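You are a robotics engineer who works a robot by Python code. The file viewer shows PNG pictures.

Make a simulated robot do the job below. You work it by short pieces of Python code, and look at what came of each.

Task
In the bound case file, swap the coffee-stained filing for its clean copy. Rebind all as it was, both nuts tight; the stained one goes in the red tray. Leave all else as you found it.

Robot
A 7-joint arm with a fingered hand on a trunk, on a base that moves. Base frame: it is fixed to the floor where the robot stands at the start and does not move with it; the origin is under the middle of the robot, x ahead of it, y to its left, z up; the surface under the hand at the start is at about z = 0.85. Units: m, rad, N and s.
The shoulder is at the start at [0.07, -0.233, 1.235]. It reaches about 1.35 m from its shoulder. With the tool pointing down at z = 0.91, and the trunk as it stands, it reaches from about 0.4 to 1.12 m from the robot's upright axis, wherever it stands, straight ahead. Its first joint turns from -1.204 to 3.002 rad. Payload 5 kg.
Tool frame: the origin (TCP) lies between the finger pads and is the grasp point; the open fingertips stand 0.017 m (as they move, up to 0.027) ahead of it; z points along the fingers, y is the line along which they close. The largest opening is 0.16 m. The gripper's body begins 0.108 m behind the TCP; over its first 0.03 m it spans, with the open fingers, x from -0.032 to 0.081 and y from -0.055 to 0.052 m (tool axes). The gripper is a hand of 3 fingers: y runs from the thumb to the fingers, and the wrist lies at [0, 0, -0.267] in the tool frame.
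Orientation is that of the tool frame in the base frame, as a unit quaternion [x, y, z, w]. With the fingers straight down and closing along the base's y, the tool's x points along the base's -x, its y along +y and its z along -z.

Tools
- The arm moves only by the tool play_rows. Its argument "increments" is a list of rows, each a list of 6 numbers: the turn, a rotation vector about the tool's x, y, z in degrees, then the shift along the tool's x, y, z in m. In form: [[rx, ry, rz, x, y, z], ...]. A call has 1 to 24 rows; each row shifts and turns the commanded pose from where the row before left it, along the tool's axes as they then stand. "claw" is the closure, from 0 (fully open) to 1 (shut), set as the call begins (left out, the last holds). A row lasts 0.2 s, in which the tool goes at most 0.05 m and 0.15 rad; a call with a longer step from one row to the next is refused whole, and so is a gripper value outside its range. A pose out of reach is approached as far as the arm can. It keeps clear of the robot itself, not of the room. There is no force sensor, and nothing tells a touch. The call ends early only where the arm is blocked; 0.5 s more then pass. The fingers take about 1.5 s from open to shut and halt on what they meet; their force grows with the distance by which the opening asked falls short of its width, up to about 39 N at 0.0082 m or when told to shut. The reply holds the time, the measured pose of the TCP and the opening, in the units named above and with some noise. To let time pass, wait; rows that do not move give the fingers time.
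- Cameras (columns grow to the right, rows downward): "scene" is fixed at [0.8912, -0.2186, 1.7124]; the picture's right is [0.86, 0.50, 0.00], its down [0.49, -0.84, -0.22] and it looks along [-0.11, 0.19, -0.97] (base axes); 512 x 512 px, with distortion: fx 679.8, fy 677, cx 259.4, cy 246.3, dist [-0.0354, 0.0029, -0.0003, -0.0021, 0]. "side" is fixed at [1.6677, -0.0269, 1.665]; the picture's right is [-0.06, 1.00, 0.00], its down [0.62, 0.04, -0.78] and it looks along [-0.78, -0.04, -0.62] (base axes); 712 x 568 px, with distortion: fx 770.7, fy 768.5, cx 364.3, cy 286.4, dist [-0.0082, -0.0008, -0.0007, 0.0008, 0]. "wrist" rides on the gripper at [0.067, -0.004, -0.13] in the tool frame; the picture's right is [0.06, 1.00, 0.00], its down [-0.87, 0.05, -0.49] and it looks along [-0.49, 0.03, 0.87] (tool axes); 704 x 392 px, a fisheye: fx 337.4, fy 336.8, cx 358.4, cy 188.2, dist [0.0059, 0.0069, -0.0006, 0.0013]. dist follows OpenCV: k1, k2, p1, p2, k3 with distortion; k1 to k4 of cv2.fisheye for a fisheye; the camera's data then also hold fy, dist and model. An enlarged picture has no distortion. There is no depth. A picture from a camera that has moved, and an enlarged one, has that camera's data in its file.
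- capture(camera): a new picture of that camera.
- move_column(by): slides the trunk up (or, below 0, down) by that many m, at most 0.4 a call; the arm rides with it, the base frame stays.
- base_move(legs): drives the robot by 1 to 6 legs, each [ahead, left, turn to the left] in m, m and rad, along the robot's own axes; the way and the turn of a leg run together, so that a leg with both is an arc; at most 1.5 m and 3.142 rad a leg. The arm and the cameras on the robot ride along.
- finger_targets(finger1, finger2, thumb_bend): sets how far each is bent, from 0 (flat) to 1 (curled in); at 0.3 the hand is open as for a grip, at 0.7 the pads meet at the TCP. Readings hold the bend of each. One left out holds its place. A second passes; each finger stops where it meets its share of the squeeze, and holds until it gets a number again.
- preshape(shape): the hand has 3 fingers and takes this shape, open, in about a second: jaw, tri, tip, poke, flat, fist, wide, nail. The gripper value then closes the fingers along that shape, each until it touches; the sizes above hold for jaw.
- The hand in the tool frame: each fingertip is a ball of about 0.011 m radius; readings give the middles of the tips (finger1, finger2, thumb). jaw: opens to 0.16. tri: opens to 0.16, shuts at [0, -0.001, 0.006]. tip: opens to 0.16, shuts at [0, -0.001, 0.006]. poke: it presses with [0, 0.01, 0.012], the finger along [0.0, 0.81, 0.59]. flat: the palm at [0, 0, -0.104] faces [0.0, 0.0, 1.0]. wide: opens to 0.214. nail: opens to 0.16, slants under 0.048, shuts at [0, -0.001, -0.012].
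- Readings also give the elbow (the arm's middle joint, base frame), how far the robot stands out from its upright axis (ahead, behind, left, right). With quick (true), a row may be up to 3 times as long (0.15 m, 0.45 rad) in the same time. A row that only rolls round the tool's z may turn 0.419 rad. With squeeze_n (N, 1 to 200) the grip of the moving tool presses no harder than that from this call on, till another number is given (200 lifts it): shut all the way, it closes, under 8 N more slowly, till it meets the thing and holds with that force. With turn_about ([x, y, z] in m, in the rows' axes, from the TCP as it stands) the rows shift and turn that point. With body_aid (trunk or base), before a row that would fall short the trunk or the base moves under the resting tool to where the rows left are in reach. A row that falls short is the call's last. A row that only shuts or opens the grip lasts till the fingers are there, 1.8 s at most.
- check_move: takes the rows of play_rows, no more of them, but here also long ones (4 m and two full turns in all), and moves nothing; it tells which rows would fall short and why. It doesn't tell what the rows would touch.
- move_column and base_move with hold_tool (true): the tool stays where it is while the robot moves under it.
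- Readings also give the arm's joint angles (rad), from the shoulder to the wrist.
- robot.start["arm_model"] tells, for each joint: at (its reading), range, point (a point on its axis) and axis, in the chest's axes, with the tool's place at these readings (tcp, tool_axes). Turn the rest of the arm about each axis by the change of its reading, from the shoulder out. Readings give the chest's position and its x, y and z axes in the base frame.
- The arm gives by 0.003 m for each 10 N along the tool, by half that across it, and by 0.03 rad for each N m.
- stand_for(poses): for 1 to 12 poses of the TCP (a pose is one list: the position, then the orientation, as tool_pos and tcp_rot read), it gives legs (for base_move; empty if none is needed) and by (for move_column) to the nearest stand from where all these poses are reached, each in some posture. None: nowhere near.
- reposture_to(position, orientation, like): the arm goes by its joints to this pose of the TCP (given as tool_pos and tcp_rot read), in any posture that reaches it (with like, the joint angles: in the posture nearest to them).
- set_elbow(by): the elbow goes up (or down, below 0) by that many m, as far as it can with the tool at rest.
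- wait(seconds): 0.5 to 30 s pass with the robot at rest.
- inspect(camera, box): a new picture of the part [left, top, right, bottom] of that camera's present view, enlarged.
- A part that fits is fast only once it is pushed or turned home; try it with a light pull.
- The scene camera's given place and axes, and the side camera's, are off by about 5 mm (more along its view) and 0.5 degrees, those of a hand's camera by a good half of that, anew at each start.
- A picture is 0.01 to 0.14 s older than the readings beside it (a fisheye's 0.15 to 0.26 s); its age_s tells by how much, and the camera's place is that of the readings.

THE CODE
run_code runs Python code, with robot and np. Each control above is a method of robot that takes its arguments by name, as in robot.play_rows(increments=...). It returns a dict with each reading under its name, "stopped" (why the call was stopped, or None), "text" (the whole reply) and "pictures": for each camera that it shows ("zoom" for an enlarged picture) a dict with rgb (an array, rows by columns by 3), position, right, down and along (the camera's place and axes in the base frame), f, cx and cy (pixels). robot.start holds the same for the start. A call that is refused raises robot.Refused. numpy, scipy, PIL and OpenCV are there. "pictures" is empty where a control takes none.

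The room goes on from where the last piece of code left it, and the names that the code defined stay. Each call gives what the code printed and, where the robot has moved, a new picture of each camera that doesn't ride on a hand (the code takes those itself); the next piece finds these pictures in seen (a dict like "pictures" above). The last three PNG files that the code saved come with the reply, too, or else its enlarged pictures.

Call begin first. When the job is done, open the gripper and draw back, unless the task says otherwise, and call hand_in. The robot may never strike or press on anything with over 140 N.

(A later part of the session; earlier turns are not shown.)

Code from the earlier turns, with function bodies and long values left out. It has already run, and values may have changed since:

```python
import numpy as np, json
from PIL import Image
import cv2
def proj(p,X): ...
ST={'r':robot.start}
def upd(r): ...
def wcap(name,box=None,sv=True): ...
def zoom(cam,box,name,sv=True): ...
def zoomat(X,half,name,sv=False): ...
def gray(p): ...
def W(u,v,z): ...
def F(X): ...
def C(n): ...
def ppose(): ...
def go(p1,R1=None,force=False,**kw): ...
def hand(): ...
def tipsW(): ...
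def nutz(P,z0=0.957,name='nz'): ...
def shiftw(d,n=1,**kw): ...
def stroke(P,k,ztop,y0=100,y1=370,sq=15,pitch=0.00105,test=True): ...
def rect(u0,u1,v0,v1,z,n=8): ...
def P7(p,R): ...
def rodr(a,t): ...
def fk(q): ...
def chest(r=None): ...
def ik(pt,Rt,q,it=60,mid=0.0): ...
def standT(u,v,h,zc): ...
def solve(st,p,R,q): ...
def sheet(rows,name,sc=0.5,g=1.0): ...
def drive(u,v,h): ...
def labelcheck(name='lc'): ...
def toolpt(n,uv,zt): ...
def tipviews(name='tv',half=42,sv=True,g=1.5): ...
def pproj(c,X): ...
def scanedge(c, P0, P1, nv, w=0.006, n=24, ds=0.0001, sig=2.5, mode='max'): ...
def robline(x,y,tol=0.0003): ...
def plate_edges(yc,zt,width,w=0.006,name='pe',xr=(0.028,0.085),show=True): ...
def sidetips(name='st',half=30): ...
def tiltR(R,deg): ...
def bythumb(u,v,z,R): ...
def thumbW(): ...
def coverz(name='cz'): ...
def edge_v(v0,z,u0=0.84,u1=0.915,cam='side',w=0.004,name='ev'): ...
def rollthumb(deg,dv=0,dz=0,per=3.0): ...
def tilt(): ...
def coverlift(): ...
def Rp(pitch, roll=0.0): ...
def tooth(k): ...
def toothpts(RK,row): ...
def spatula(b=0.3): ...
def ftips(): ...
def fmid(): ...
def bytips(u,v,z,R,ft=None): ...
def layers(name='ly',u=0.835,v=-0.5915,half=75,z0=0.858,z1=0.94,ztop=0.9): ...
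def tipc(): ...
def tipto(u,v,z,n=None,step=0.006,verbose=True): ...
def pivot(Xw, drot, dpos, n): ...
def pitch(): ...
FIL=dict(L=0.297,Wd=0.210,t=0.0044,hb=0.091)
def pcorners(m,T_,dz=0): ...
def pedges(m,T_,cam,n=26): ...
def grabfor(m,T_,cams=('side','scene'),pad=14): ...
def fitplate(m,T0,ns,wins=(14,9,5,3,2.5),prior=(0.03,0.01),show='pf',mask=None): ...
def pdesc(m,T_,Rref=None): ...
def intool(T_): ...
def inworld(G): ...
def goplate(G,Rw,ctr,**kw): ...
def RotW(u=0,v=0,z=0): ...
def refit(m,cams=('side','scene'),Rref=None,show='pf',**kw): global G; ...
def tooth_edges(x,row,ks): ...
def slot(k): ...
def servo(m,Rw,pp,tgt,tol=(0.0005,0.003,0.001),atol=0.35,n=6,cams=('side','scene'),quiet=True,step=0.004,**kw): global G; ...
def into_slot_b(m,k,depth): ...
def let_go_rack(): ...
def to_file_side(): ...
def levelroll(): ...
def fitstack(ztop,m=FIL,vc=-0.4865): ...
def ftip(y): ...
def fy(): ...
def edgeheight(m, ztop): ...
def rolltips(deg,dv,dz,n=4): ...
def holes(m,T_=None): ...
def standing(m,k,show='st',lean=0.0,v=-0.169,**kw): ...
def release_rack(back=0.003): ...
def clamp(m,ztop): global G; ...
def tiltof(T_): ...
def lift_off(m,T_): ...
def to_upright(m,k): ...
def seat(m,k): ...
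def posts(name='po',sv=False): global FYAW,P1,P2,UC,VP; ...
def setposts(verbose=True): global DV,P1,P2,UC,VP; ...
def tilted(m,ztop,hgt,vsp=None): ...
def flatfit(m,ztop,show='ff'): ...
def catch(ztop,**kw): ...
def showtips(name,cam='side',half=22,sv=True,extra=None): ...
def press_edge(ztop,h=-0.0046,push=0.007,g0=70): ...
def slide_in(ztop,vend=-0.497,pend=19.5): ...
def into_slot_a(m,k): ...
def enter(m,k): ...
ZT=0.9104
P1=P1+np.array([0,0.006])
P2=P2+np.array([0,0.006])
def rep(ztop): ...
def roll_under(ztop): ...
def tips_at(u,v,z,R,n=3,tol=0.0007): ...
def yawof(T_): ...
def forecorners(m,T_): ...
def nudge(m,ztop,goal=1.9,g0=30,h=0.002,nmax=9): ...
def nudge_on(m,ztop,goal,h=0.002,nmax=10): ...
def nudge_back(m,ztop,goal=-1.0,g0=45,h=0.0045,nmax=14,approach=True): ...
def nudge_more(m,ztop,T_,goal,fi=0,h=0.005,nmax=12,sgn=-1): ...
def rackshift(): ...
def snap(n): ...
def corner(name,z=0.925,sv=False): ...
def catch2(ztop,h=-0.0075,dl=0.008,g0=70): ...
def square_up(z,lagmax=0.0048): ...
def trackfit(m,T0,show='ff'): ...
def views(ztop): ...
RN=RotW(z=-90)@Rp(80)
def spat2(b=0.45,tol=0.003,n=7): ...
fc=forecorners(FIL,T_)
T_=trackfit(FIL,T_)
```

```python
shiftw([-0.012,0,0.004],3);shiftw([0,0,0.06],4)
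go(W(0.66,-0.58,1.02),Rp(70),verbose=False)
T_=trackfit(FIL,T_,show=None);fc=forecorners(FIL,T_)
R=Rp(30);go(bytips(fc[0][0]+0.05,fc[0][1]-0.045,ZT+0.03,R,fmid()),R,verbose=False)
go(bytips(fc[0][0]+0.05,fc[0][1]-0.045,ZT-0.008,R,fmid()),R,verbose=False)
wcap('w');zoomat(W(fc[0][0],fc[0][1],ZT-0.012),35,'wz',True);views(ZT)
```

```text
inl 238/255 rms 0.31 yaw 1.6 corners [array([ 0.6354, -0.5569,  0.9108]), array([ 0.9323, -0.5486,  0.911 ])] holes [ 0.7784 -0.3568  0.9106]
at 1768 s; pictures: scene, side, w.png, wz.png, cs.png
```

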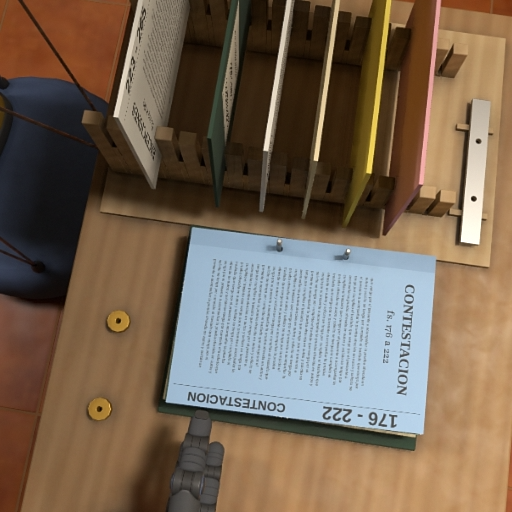

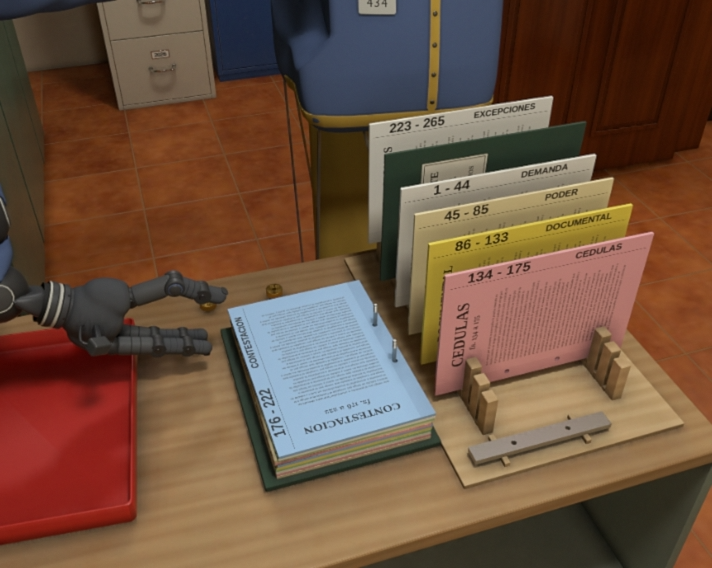

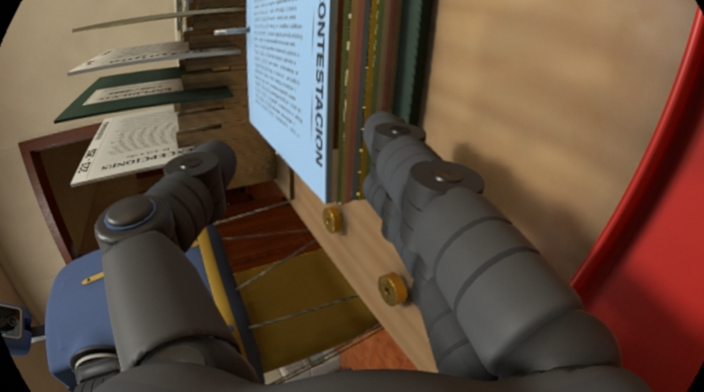

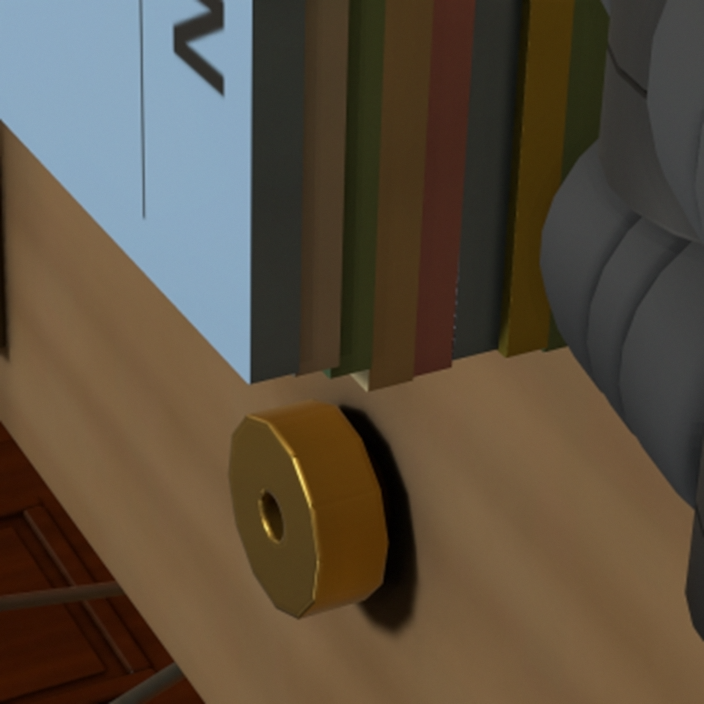

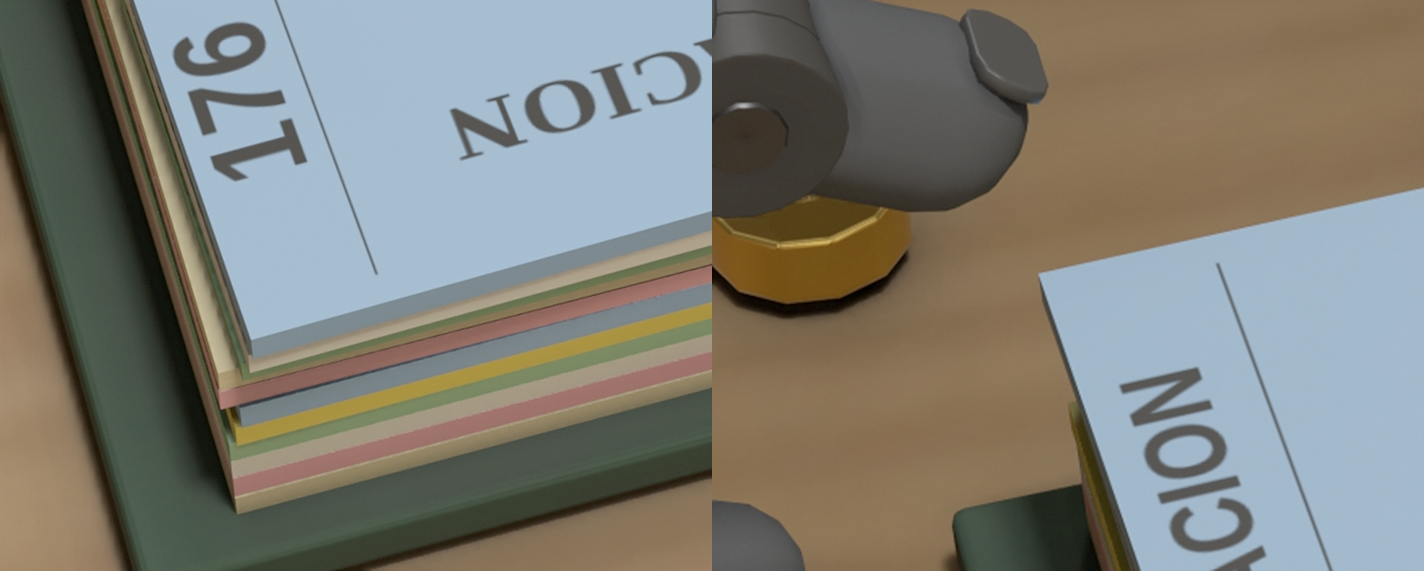

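```python
spat2(0.45)
R=Rp(40);ve=fc[0][1]+0.0006
tips_at(fc[0][0]+0.027,ve-0.016,ZT-0.0125,R);tips_at(fc[0][0]+0.027,ve-0.010,ZT-0.0105,R,n=2);print(ftips())
cc=proj(C('D0'),W(fc[0][0]+0.02,ve,ZT))[0];box=[cc[0]-26,cc[1]-26,cc[0]+30,cc[1]+20]
def tracktilt(m,T0):
    T_,info=fitplate(m,T0,grabfor(m,T0),show=None,wins=(10,6,4,3,2.5));return T_
names=[];Tt=T_
for i,(dv,dz) in enumerate([(0.002,0),(0.002,0),(0.001,0.0015),(0.001,0.002),(0.001,0.002),(0.001,0.002)]):
    shiftw([0,dv,dz],2);Tt=tracktilt(FIL,Tt);print(i,tipc(),fy(),'yaw',round(yawof(Tt),2),forecorners(FIL,Tt)[0]);zoom('side',box,'s%d'%i,False);names.append('s%d'%i)
sheet([names[:3],names[3:]],'ss',0.7,g=1.6);zoomat(W(*tipc()),45,'wz',True)
```

```text
fingers [0.0155 0.0115]
  fingers [0.0198 0.0123]
  fingers [0.0139 0.0155]
[[ 0.6777 -0.5653  0.9009]
 [ 0.6473 -0.5659  0.8996]
 [ 0.6632 -0.5266  0.9677]]
0 [ 0.6626 -0.5659  0.9   ] [0.0139 0.0155] yaw 1.6 [ 0.6354 -0.5569  0.9107]
1 [ 0.6613 -0.5636  0.8995] [0.0139 0.0155] yaw 1.5 [ 0.6351 -0.5566  0.9107]
2 [ 0.661  -0.5618  0.9011] [0.0149 0.016 ] yaw 0.9 [ 0.6329 -0.5547  0.9107]
3 [ 0.6621 -0.5633  0.9038] [0.0149 0.016 ] yaw 0.53 [ 0.6317 -0.5535  0.9106]
4 [ 0.6617 -0.5629  0.9044] [0.0149 0.016 ] yaw 0.44 [ 0.6314 -0.5531  0.9106]
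5 [ 0.6628 -0.5609  0.9071] [0.0149 0.016 ] yaw 0.15 [ 0.6305 -0.5522  0.9108]
at 1791 s; pictures: scene, side, ss.png, wz.png
```

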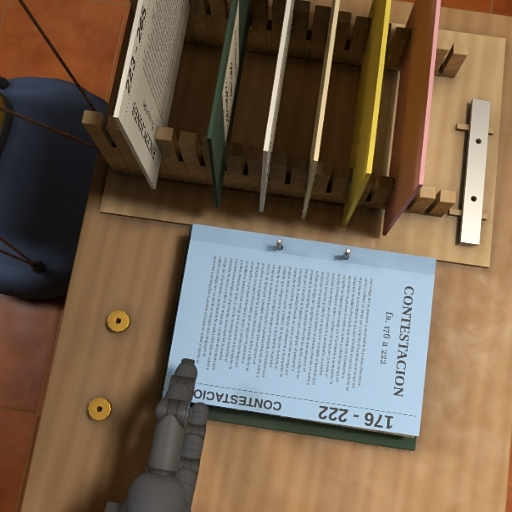

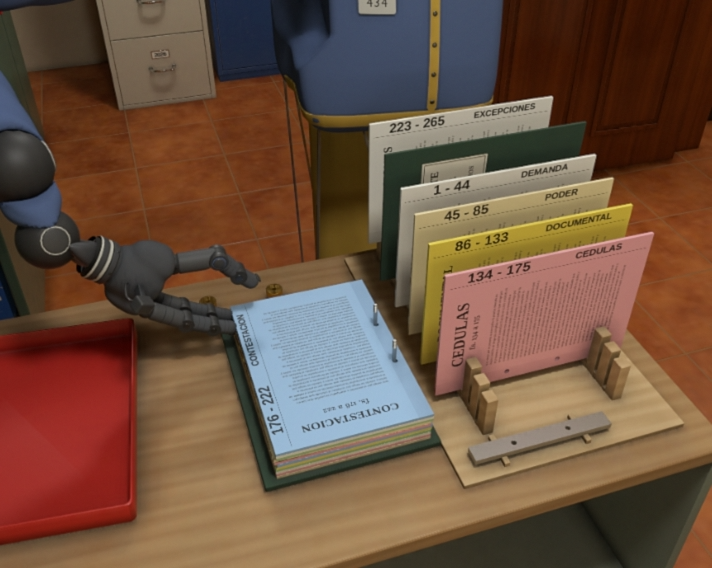

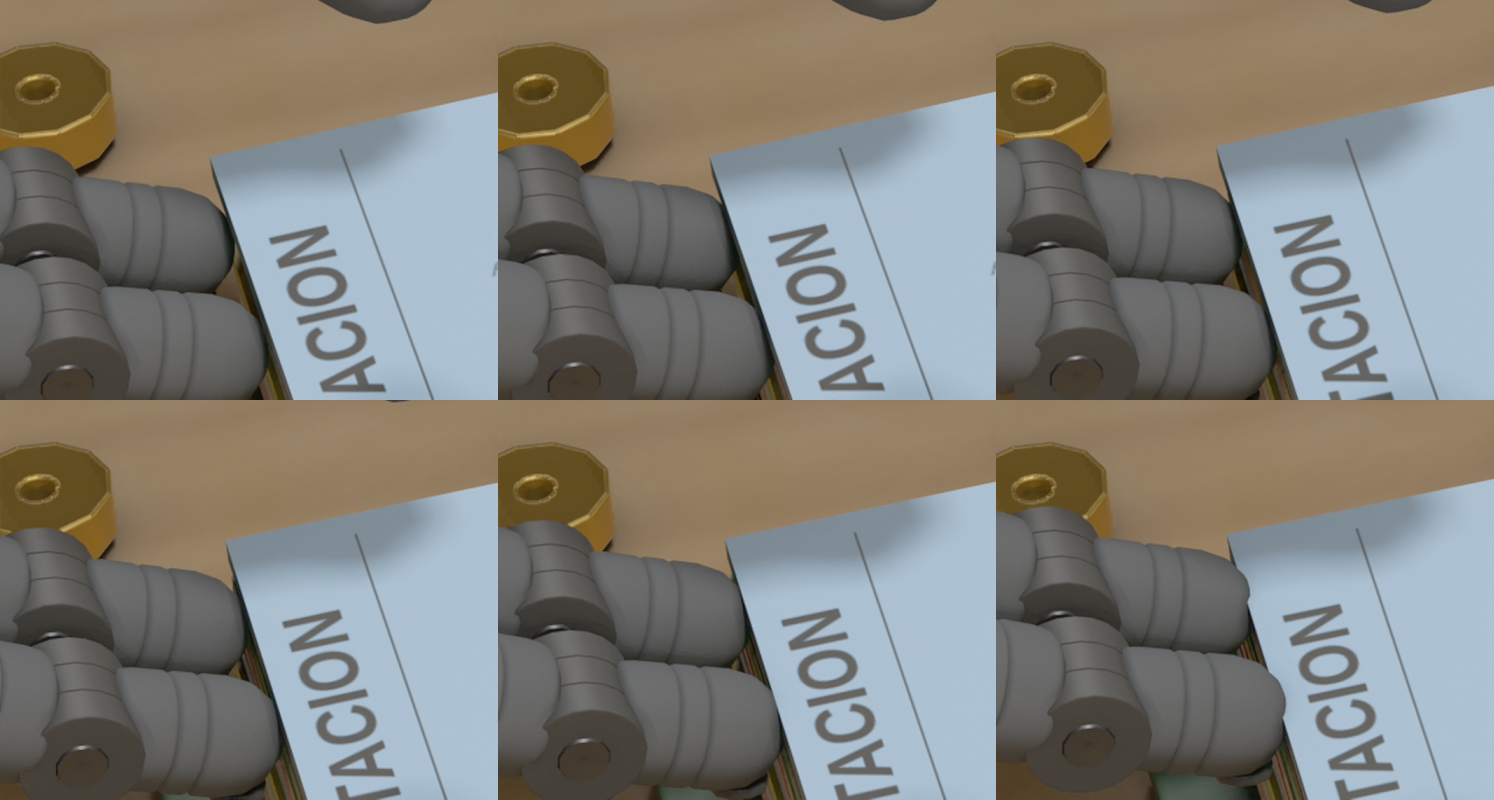

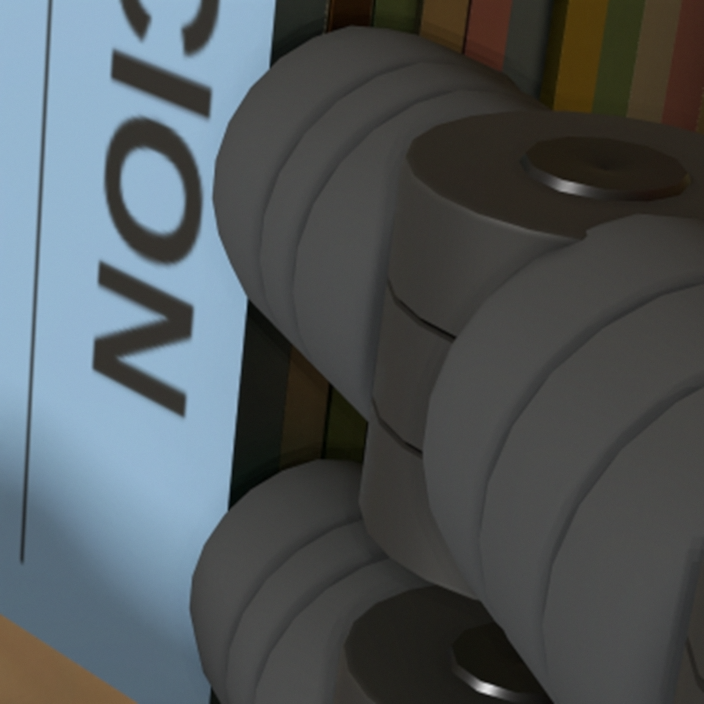

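```python
def tm(a,tpl):
    r=cv2.matchTemplate(a,tpl,cv2.TM_CCOEFF_NORMED);y,x=np.unravel_index(r.argmax(),r.shape);return np.array([x,y],float),r.max()
class Trk:
    def __init__(s,ztop):
        s.ztop=ztop;cc=proj(C('D0'),W(*tipc()))[0];s.box=[cc[0]-28,cc[1]-26,cc[0]+37,cc[1]+26];s.n=0;s.names=[]
        zoom('side',s.box,'k0',False);c=C('k0');g=gray(c).astype(np.float32);s.c=c
        p,R=ppose();t=np.array(ST['r']['fingertips'][0]);X=p+R@(t+np.array([0.006,0.002,-0.010]));q=pproj(c,X[None])[0].astype(int)
        s.k=c['f']/((X-c['position'])@c['along'])/1000
        s.f0=q-55;s.ft=g[s.f0[1]:s.f0[1]+110,s.f0[0]:s.f0[0]+100].copy()
        q=pproj(c,W(UC+0.040,VP-0.1947+0.012,ztop)[None])[0].astype(int);s.s0=np.minimum(q-45,np.array(g.shape[::-1])-100);s.st=g[s.s0[1]:s.s0[1]+90,s.s0[0]:s.s0[0]+90].copy()
        a=np.asarray(c['rgb']).copy();cv2.rectangle(a,tuple(map(int,s.f0)),tuple(map(int,s.f0+[100,110])),(0,255,0),1);cv2.rectangle(a,tuple(map(int,s.s0)),tuple(map(int,s.s0+90)),(255,0,0),1);s.pic=[a];s.t0=tipc();s.y0=fy().mean()
    def __call__(s,tag=''):
        zoom('side',s.box,'k1',False);g=gray(C('k1')).astype(np.float32);s.pic.append(np.asarray(C('k1')['rgb']).copy())
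        def cv(d):d=d/s.k;return np.round([d[0],-(d[1]+0.25*d[0])/0.62],1)
        a,qa=tm(g,s.ft);b,qb=tm(g,s.st);f=cv(a-s.f0);sh=cv(b-s.s0)
        print(tag,'true finger dv,dz',f,'sheet',sh,'q %.2f %.2f'%(qa,qb),'| reported',np.round((tipc()-s.t0)*1e3,1),'defl %.1f'%((fy().mean()-s.y0)*1e3),'pitch',pitch());return f,sh
    def show(s,idx):
        im=np.hstack([cv2.resize(s.pic[i],None,fx=0.7,fy=0.7,interpolation=cv2.INTER_AREA) for i in idx]);Image.fromarray(((im/255.)**0.6*255).astype(np.uint8)).save('ss.png')
shiftw([0,-0.02,0.003],4);shiftw([0,0,0.04],3);setposts()
go(W(UC,-0.60+DV,0.99),Rp(70),verbose=False);spat2(0.45)
R=Rp(70);vc=VP-0.1947-0.0088
go(bytips(UC,vc-0.014,ZT+0.025,R,fmid()),R,verbose=False)
tips_at(UC,vc-0.009,ZT-0.0085,R,n=2);tips_at(UC,vc-0.003,ZT-0.0062,R,n=2);print(ftips(),'h',tipc()[2]-ZT)
K=Trk(ZT);showtips('t1',extra=[W(u,VP-0.1947,ZT) for u in np.linspace(0.72,0.83,12)])
shiftw([0,0.002,0],2);K('a');shiftw([0,0.002,0],2);K('b')
for i in range(4):
    shiftw([0,0.002,0.0008],2);K('push%d'%i)
K.show([0,2,6]);o=posts()
```

```text
posts [[0.7379, -0.3575, 0.95], [0.8177, -0.3574, 0.95]] dist 0.0797560437432526
  fingers [0.0184 0.0179]
[[ 0.7934 -0.5634  0.9055]
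 [ 0.7639 -0.5624  0.9039]
 [ 0.7787 -0.4924  0.9446]] h -0.005720427530984562
a true finger dv,dz [1.6 0.5] sheet [ 0. -0.] q 0.99 1.00 | reported [-1.5  1.3 -0.2] defl 0.0 pitch 70.1
b true finger dv,dz [1.6 0.1] sheet [ 0.  -0.2] q 0.99 1.00 | reported [-1.   2.6 -2. ] defl 1.6 pitch 69.93
push0 true finger dv,dz [2.5 1.8] sheet [ 0.  -0.2] q 0.99 1.00 | reported [-0.9  2.1 -0.4] defl 2.5 pitch 70.01
push1 true finger dv,dz [3.4 3.6] sheet [ 0.1 -0.6] q 0.99 1.00 | reported [-1.6  3.4  2.2] defl 4.0 pitch 70.3
push2 true finger dv,dz [4.3 6.4] sheet [ 0.1 -0.8] q 0.98 1.00 | reported [-1.4  4.4  3.7] defl 4.5 pitch 70.65
push3 true finger dv,dz [5.3 7.2] sheet [ 0.2 -1.1] q 0.98 1.00 | reported [-2.   5.4  3.3] defl 4.5 pitch 70.36
posts [[0.738, -0.3574, 0.95], [0.8176, -0.3573, 0.95]] dist 0.07966897710869773
at 1819 s; pictures: scene, side, t1.png, ss.png
```

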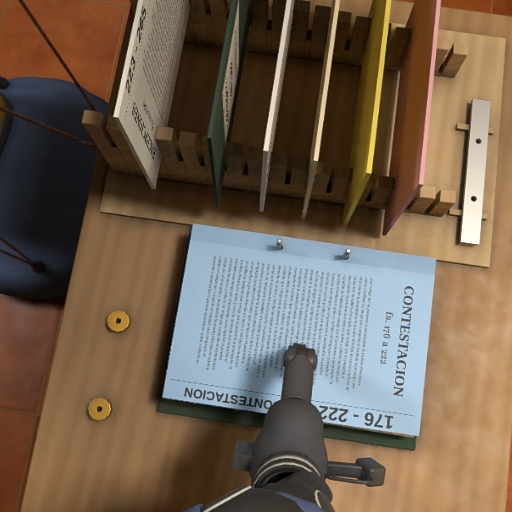

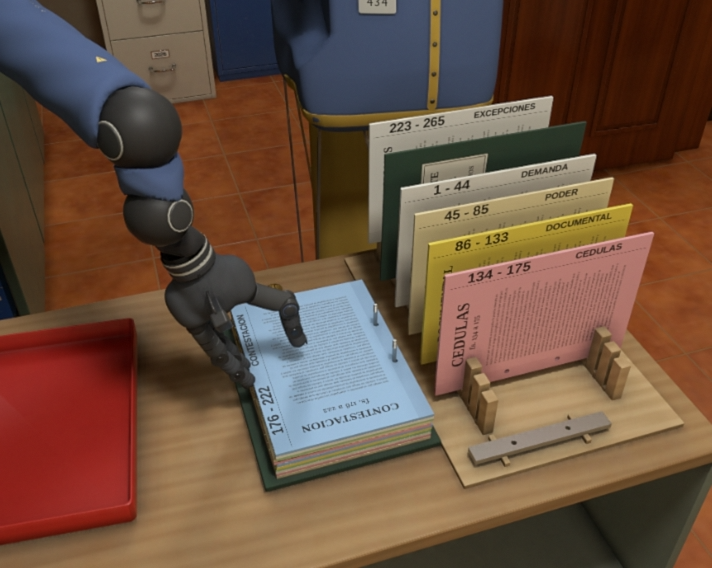

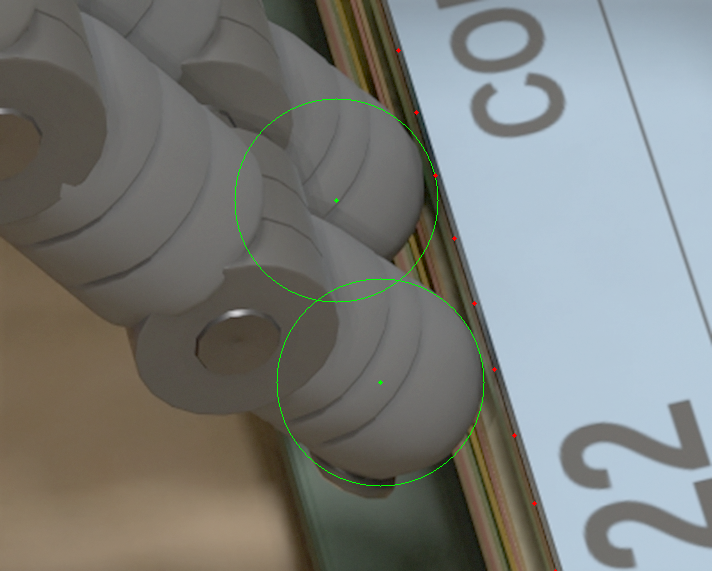

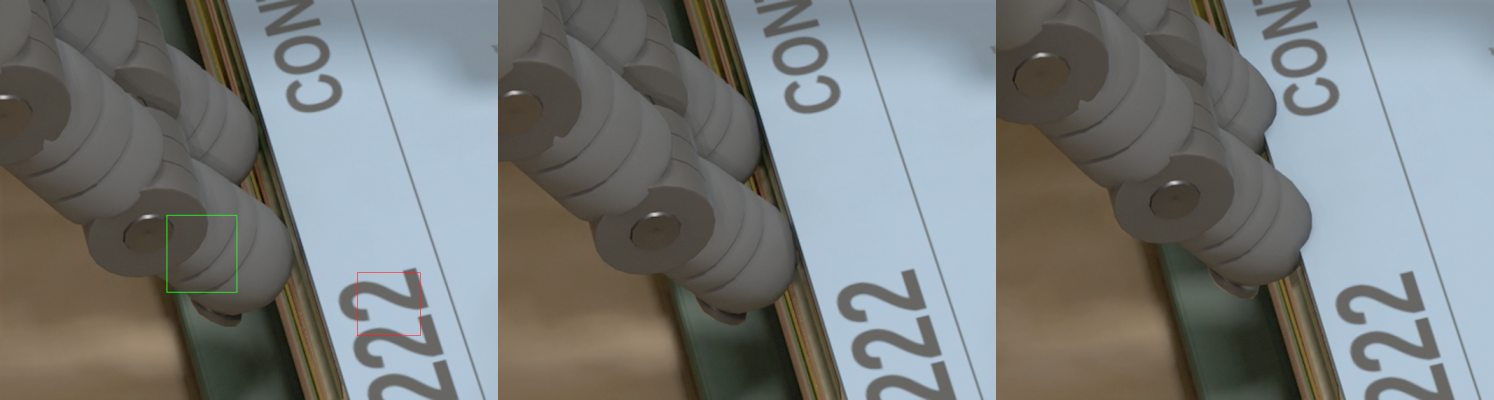

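```python
T_=trackfit(FIL,Tt,show=None)
showtips('t2','wrist',extra=[W(u,VP-0.1947,ZT) for u in np.linspace(0.72,0.83,12)]);corner('c0',z=ZT,sv=True)
print(robot.start.keys());print({k:v for k,v in ST['r'].items() if k not in('pictures','text')})
```

```text
inl 233/246 rms 0.30 yaw 0.18 corners [array([ 0.6304, -0.5522,  0.9105]), array([ 0.9274, -0.5512,  0.9108])] holes [ 0.7783 -0.3557  0.9105]
dict_keys(['stopped', 'text', 't', 'tool_pos', 'tcp_rot', 'finger_gap', 'shape', 'bend', 'fingertips', 'joint angles', 'elbow', 'trunk travel left (down, up)', 'robot x, y, heading', 'stands out', 'chest position', 'chest axes', 'pictures', 'arm_model'])
{'stopped': None, 't': 1816.4, 'tool_pos': [0.9225, -0.217, 0.934], 'tcp_rot': [0.968, 0.185, -0.032, -0.164], 'finger_gap': 0.0725, 'shape': 'fingers', 'bend': [0.59, 0.58, 0.46], 'fingertips': [[0.0146, 0.0229, 0.0192], [-0.0153, 0.0225, 0.0199], [0.0, -0.0617, 0.0054]], 'joint angles': [1.874, 0.955, -2.026, 1.805, -1.117, 0.38, -2.436], 'elbow': [0.6753, -0.6319, 1.3776], 'trunk travel left (down, up)': [-0.678, 0.262], 'robot x, y, heading': [0.1355, -0.0579, 0.203], 'stands out': [0.836, 0.28, 0.28, 0.776], 'chest position': [0.1425, -0.0649, 1.2886], 'chest axes': [[0.9788, 0.2049, -0.0035], [-0.2049, 0.9788, 0.0056], [0.0046, -0.0048, 1.0]]}
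at 1819 s; pictures: t2.png, c0.png
```

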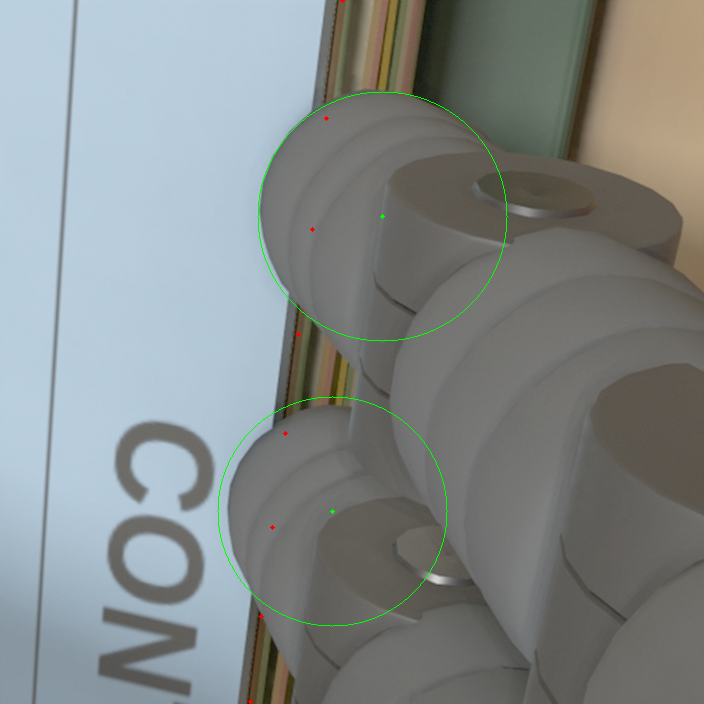

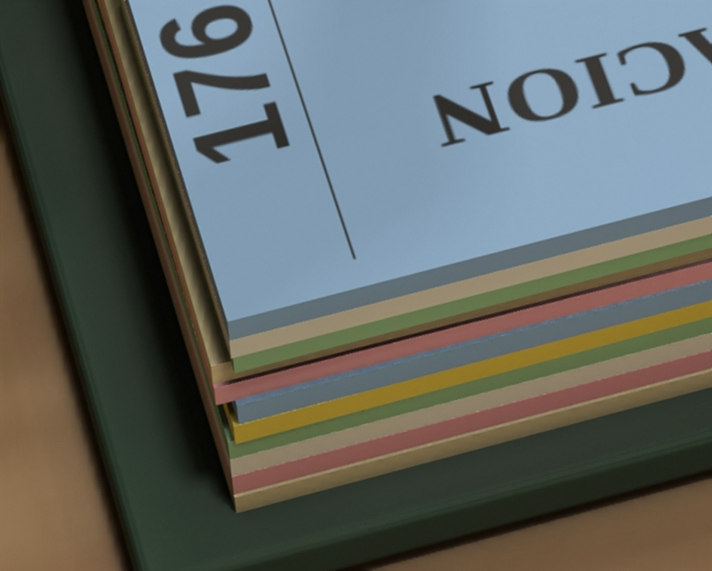

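```python
shiftw([0,-0.02,0.003],4);shiftw([0,0,0.04],3);setposts()
spat2(0.08);hand()
R=Rp(88);vc=VP-0.1947-0.0088
go(bytips(UC,vc-0.014,ZT+0.03,R,fmid()),R,verbose=False)
tips_at(UC,vc-0.010,ZT-0.0075,R,n=2);tips_at(UC,vc-0.004,ZT-0.0055,R,n=2);print(ftips(),'h',tipc()[2]-ZT)
K=Trk(ZT);showtips('t1',extra=[W(u,VP-0.1947,ZT) for u in np.linspace(0.72,0.83,12)])
for i in range(6):
    shiftw([0,0.002,0.0],2);K('push%d'%i)
    if fy().mean()-K.y0>0.004:break
for i in range(3):
    shiftw([0,0.0003,0.002],2);K('lift%d'%i)
K.show([0,-4,-1]);o=posts();corner('c0',z=ZT,sv=True)
```

```text
posts [[0.738, -0.3574, 0.95], [0.8176, -0.3573, 0.95]] dist 0.07966897710869773
  fingers [0.0168 0.0117]
  fingers [0.0121 0.0182]
  fingers [0.0136 0.0151]
fingers gap 0.1118 bend [0.63, 0.63, 0.25] tips [[0.0148, 0.0136, 0.0188], [-0.0154, 0.0151, 0.0181], [-0.0006, -0.1098, -0.0039]]
[[ 0.7917 -0.5639  0.9057]
 [ 0.7615 -0.5655  0.9065]
 [ 0.7766 -0.4347  0.9377]] h -0.004305903699482139
push0 true finger dv,dz [1.5 1. ] sheet [ 0. -0.] q 0.99 1.00 | reported [ 0.3  1.9 -0.4] defl 0.0 pitch 88.19
push1 true finger dv,dz [3.6 0.3] sheet [ 0. -0.] q 0.99 1.00 | reported [0.5 2.8 0.4] defl 0.9 pitch 88.19
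push2 true finger dv,dz [4.2 0.1] sheet [ 0. -0.] q 0.99 1.00 | reported [ 0.   2.6 -0.9] defl 1.8 pitch 88.18
push3 true finger dv,dz [ 4.8 -0.5] sheet [ 0.  -0.2] q 0.99 1.00 | reported [ 0.9  3.6 -0.9] defl 2.7 pitch 88.32
push4 true finger dv,dz [ 5. -0.] sheet [ 0. -0.] q 0.98 1.00 | reported [-0.2  3.8  0.7] defl 3.7 pitch 88.28
push5 true finger dv,dz [5.6 0.5] sheet [ 0. -0.] q 0.97 1.00 | reported [-0.1  3.6 -1.1] defl 5.9 pitch 88.39
lift0 true finger dv,dz [6.5 5.1] sheet [ 0.1 -0.6] q 0.98 1.00 | reported [-0.8  7.   4.5] defl 4.6 pitch 88.47
lift1 true finger dv,dz [7.6 5.6] sheet [ 0.1 -0.2] q 0.98 1.00 | reported [0.1 8.4 3.6] defl 4.2 pitch 88.37
lift2 true finger dv,dz [7.9 6.7] sheet [ 0. -0.] q 0.98 1.00 | reported [-0.5  6.9  5.1] defl 4.9 pitch 88.19
posts [[0.738, -0.3574, 0.95], [0.8176, -0.3572, 0.95]] dist 0.07965800576002914
at 1854 s; pictures: scene, side, t1.png, ss.png, c0.png
```

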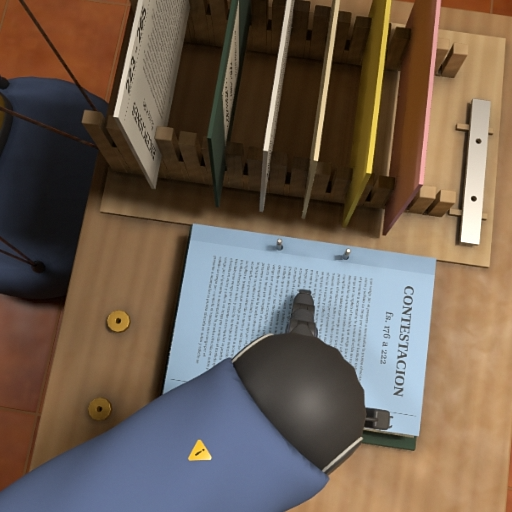

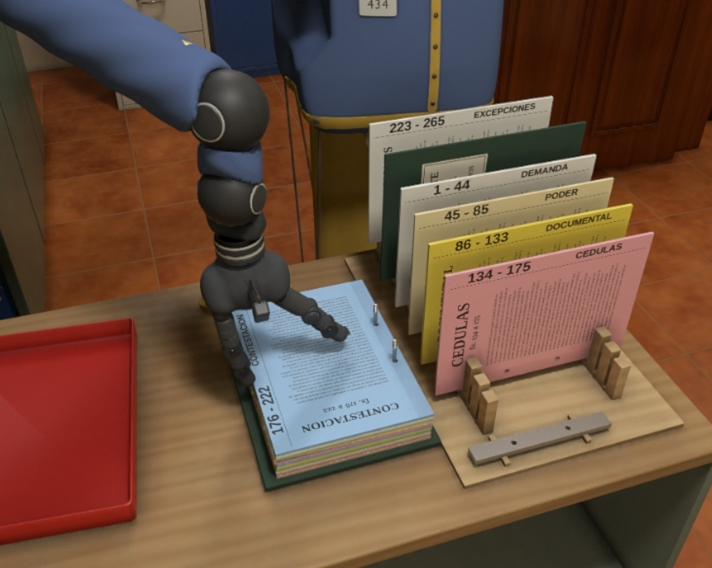

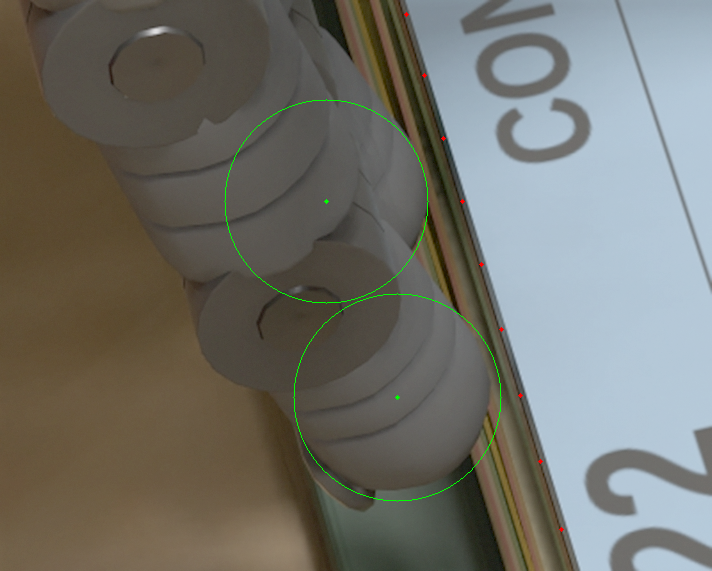

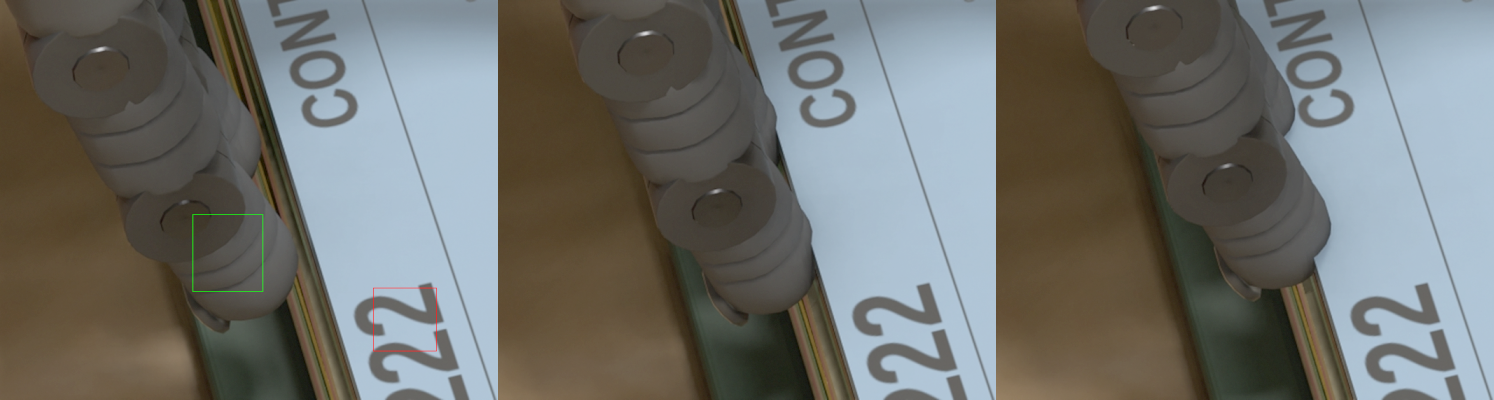

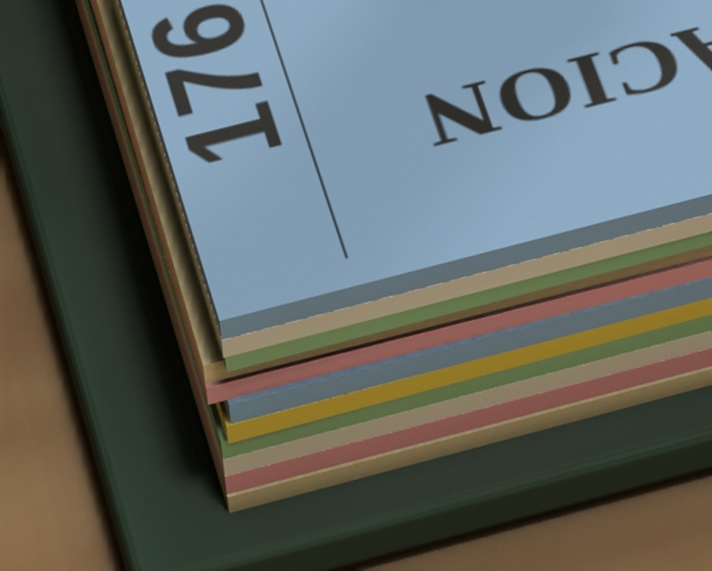

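```python
shiftw([0,-0.018,0.004],4);shiftw([0,0,0.05],3)
go(W(UC,-0.60+DV,1.0),Rp(60),verbose=False);spat2(0.45);setposts()
T_=trackfit(FIL,T_,show=None);fc=forecorners(FIL,T_)
R=Rp(40);uq=fc[0][0]+0.012-0.015
go(bytips(uq,fc[0][1]-0.028,ZT+0.025,R,fmid()),R,verbose=False)
tips_at(uq,fc[0][1]-0.0125,ZT-0.0055,R);print(ftips());last=0;st=0
for i in range(9):
    shiftw([0,0.0015,0.0],2);T_=trackfit(FIL,T_,show=None);y=yawof(T_);o=np.array(posts())[:,:2];print(ftips()[0],fy())
    st=st+1 if (y<-0.5 and last-y<0.05) else 0;last=y
    if y<-1.3 or st>=2 or abs(o-np.array([P1,P2])).max()>0.0005:break
shiftw([0,-0.018,0.002],4);views(ZT)
```

```text
fingers [0.0176 0.0167]
posts [[0.738, -0.3574, 0.95], [0.8176, -0.3572, 0.95]] dist 0.07965800576002914
    inl 239/250 rms 0.31 yaw 0.17 corners [array([ 0.6303, -0.5521,  0.9107]), array([ 0.9273, -0.5512,  0.911 ])] holes [ 0.7783 -0.3557  0.9105]
[[ 0.6424 -0.5646  0.9045]
 [ 0.6125 -0.5646  0.9054]
 [ 0.629  -0.5242  0.9741]]
    inl 254/260 rms 0.32 yaw 0.17 corners [array([ 0.6304, -0.5521,  0.9108]), array([ 0.9273, -0.5512,  0.911 ])] holes [ 0.7783 -0.3557  0.9105]
posts [[0.738, -0.3574, 0.95], [0.8176, -0.3572, 0.95]] dist 0.07965800576002914
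[ 0.6416 -0.5623  0.9051] [0.0173 0.0167]
    inl 254/260 rms 0.32 yaw 0.16 corners [array([ 0.6303, -0.5521,  0.9107]), array([ 0.9273, -0.5513,  0.911 ])] holes [ 0.7783 -0.3557  0.9105]
posts [[0.738, -0.3574, 0.95], [0.8176, -0.3572, 0.95]] dist 0.07965800576002914
[ 0.643  -0.5611  0.9032] [0.0172 0.0167]
    inl 253/260 rms 0.29 yaw -0.15 corners [array([ 0.6294, -0.5515,  0.9105]), array([ 0.9264, -0.5523,  0.9109])] holes [ 0.7784 -0.3559  0.9105]
posts [[0.738, -0.3574, 0.95], [0.8176, -0.3572, 0.95]] dist 0.07965800576002914
[ 0.643  -0.5604  0.9033] [0.0182 0.0167]
    inl 249/260 rms 0.28 yaw -0.3 corners [array([ 0.6289, -0.5513,  0.9105]), array([ 0.9259, -0.5528,  0.9109])] holes [ 0.7784 -0.356   0.9106]
posts [[0.738, -0.3574, 0.95], [0.8176, -0.3572, 0.95]] dist 0.07965800576002914
[ 0.6423 -0.5593  0.9021] [0.019  0.0167]
    inl 252/260 rms 0.30 yaw -0.68 corners [array([ 0.6276, -0.5506,  0.9105]), array([ 0.9246, -0.5541,  0.9109])] holes [ 0.7784 -0.3563  0.9106]
posts [[0.738, -0.3574, 0.95], [0.8176, -0.3572, 0.95]] dist 0.07965800576002914
[ 0.6419 -0.5605  0.9022] [0.0207 0.0167]
    inl 257/260 rms 0.32 yaw -0.89 corners [array([ 0.627 , -0.5502,  0.9106]), array([ 0.9239, -0.5548,  0.911 ])] holes [ 0.7785 -0.3565  0.9107]
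posts [[0.738, -0.3574, 0.95], [0.8176, -0.3572, 0.95]] dist 0.07965800576002914
[ 0.6426 -0.5585  0.9014] [0.0215 0.0167]
    inl 250/260 rms 0.30 yaw -1.19 corners [array([ 0.6259, -0.5495,  0.9105]), array([ 0.9229, -0.5557,  0.9109])] holes [ 0.7785 -0.3567  0.9107]
posts [[0.738, -0.3574, 0.95], [0.8176, -0.3572, 0.95]] dist 0.07965800576002914
[ 0.6422 -0.5587  0.9006] [0.0215 0.0167]
    inl 250/260 rms 0.30 yaw -1.27 corners [array([ 0.6256, -0.5493,  0.9104]), array([ 0.9225, -0.5559,  0.9108])] holes [ 0.7784 -0.3567  0.9107]
posts [[0.738, -0.3574, 0.95], [0.8176, -0.3572, 0.95]] dist 0.07965800576002914
[ 0.6432 -0.5595  0.8983] [0.0238 0.0167]
    inl 253/260 rms 0.31 yaw -1.27 corners [array([ 0.6256, -0.5493,  0.9104]), array([ 0.9225, -0.5559,  0.9108])] holes [ 0.7784 -0.3567  0.9106]
posts [[0.738, -0.3573, 0.95], [0.8176, -0.3572, 0.95]] dist 0.0796710652550675
[ 0.6407 -0.5585  0.9013] [0.0235 0.0167]
at 1882 s; pictures: scene, side, cs.png
```

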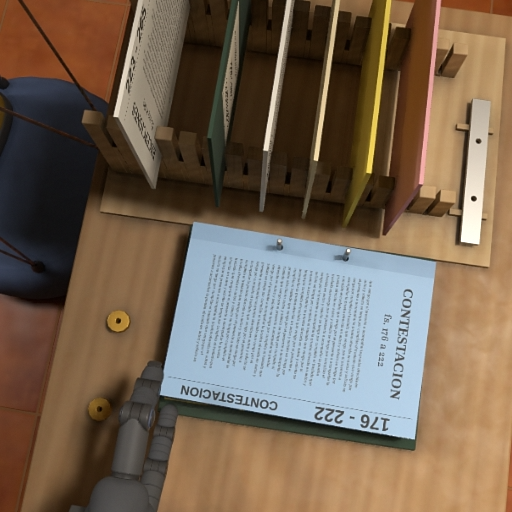

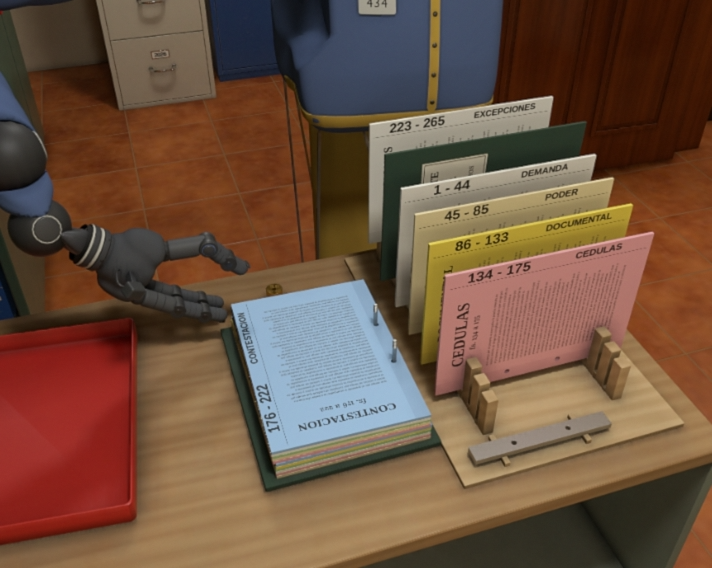

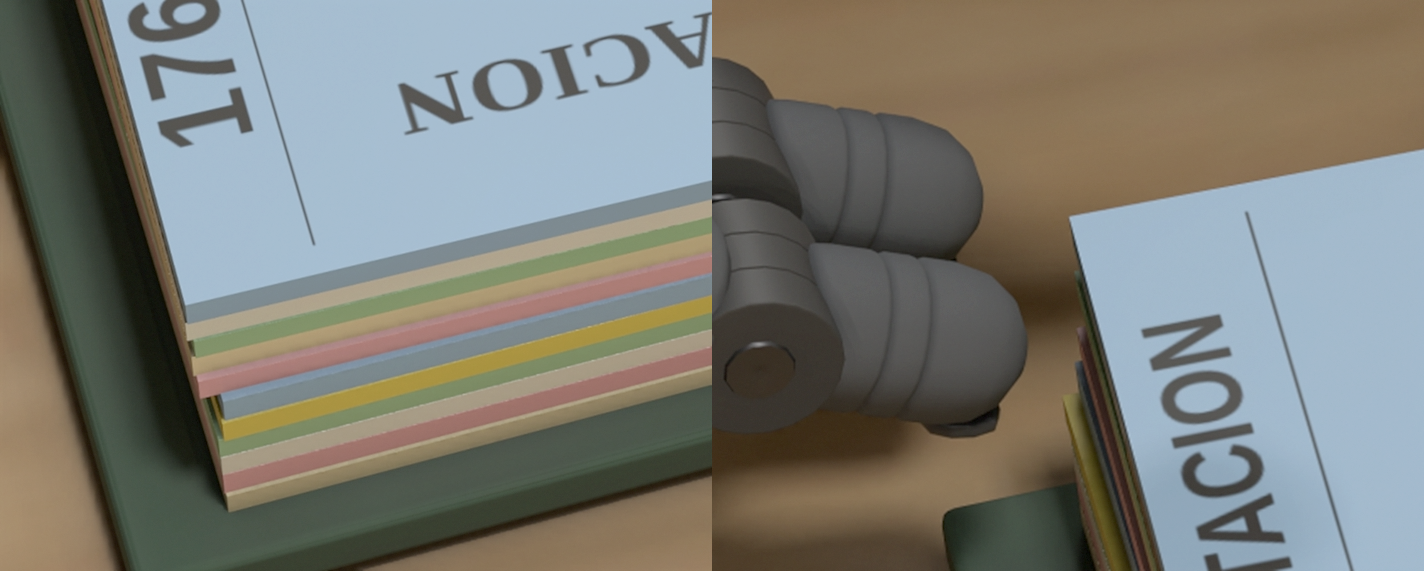

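```python
shiftw([0,-0.01,0.04],3);spat2(0.45)
fc=forecorners(FIL,T_);R=Rp(12);uq=fc[1][0]-0.012+0.015
go(bytips(uq,fc[1][1]-0.03,ZT+0.03,R,fmid()),R,verbose=False)
tips_at(uq,fc[1][1]-0.014,ZT+0.005,R,n=2)
def tip_to(i,u,v,z,n=3):
    for k in range(n):
        e=np.array([u,v,z])-ftips()[i]
        if abs(e).max()<0.0006:break
        shiftw(0.75*e,1)
tip_to(1,fc[1][0]-0.012,fc[1][1]-0.011,ZT+0.0075);print(ftips())
def cview(n):
    c=proj(C('D0'),W(0.915,-0.556,ZT))[0];zoom('side',[c[0]-32,c[1]-26,c[0]+33,c[1]+26],n,False)
cview('s0')
for i in range(2):
    shiftw([0,0.0035,0],2);T_=trackfit(FIL,T_,show=None);print(ftips()[1],fy());cview('s%d'%(i+1))
sheet([['s0','s1','s2']],'ss',0.7,g=1.6);zoomat(W(*ftips()[1]),40,'wz',True)
```

```text
fingers [0.0118 0.017 ]
  fingers [0.0193 0.0143]
  fingers [0.0155 0.0176]
[[ 0.9409 -0.5655  0.9214]
 [ 0.9112 -0.5672  0.9179]
 [ 0.9261 -0.5639  0.9985]]
    inl 242/253 rms 0.33 yaw -0.75 corners [array([ 0.6267, -0.5504,  0.9107]), array([ 0.9237, -0.5543,  0.9109])] holes [ 0.7778 -0.3563  0.9108]
[ 0.9116 -0.5638  0.9172] [0.0138 0.0176]
    inl 242/250 rms 0.31 yaw -0.74 corners [array([ 0.6268, -0.5504,  0.9107]), array([ 0.9238, -0.5542,  0.911 ])] holes [ 0.7778 -0.3563  0.9108]
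[ 0.9111 -0.5602  0.9184] [0.0138 0.0176]
at 1906 s; pictures: scene, side, ss.png, wz.png
```

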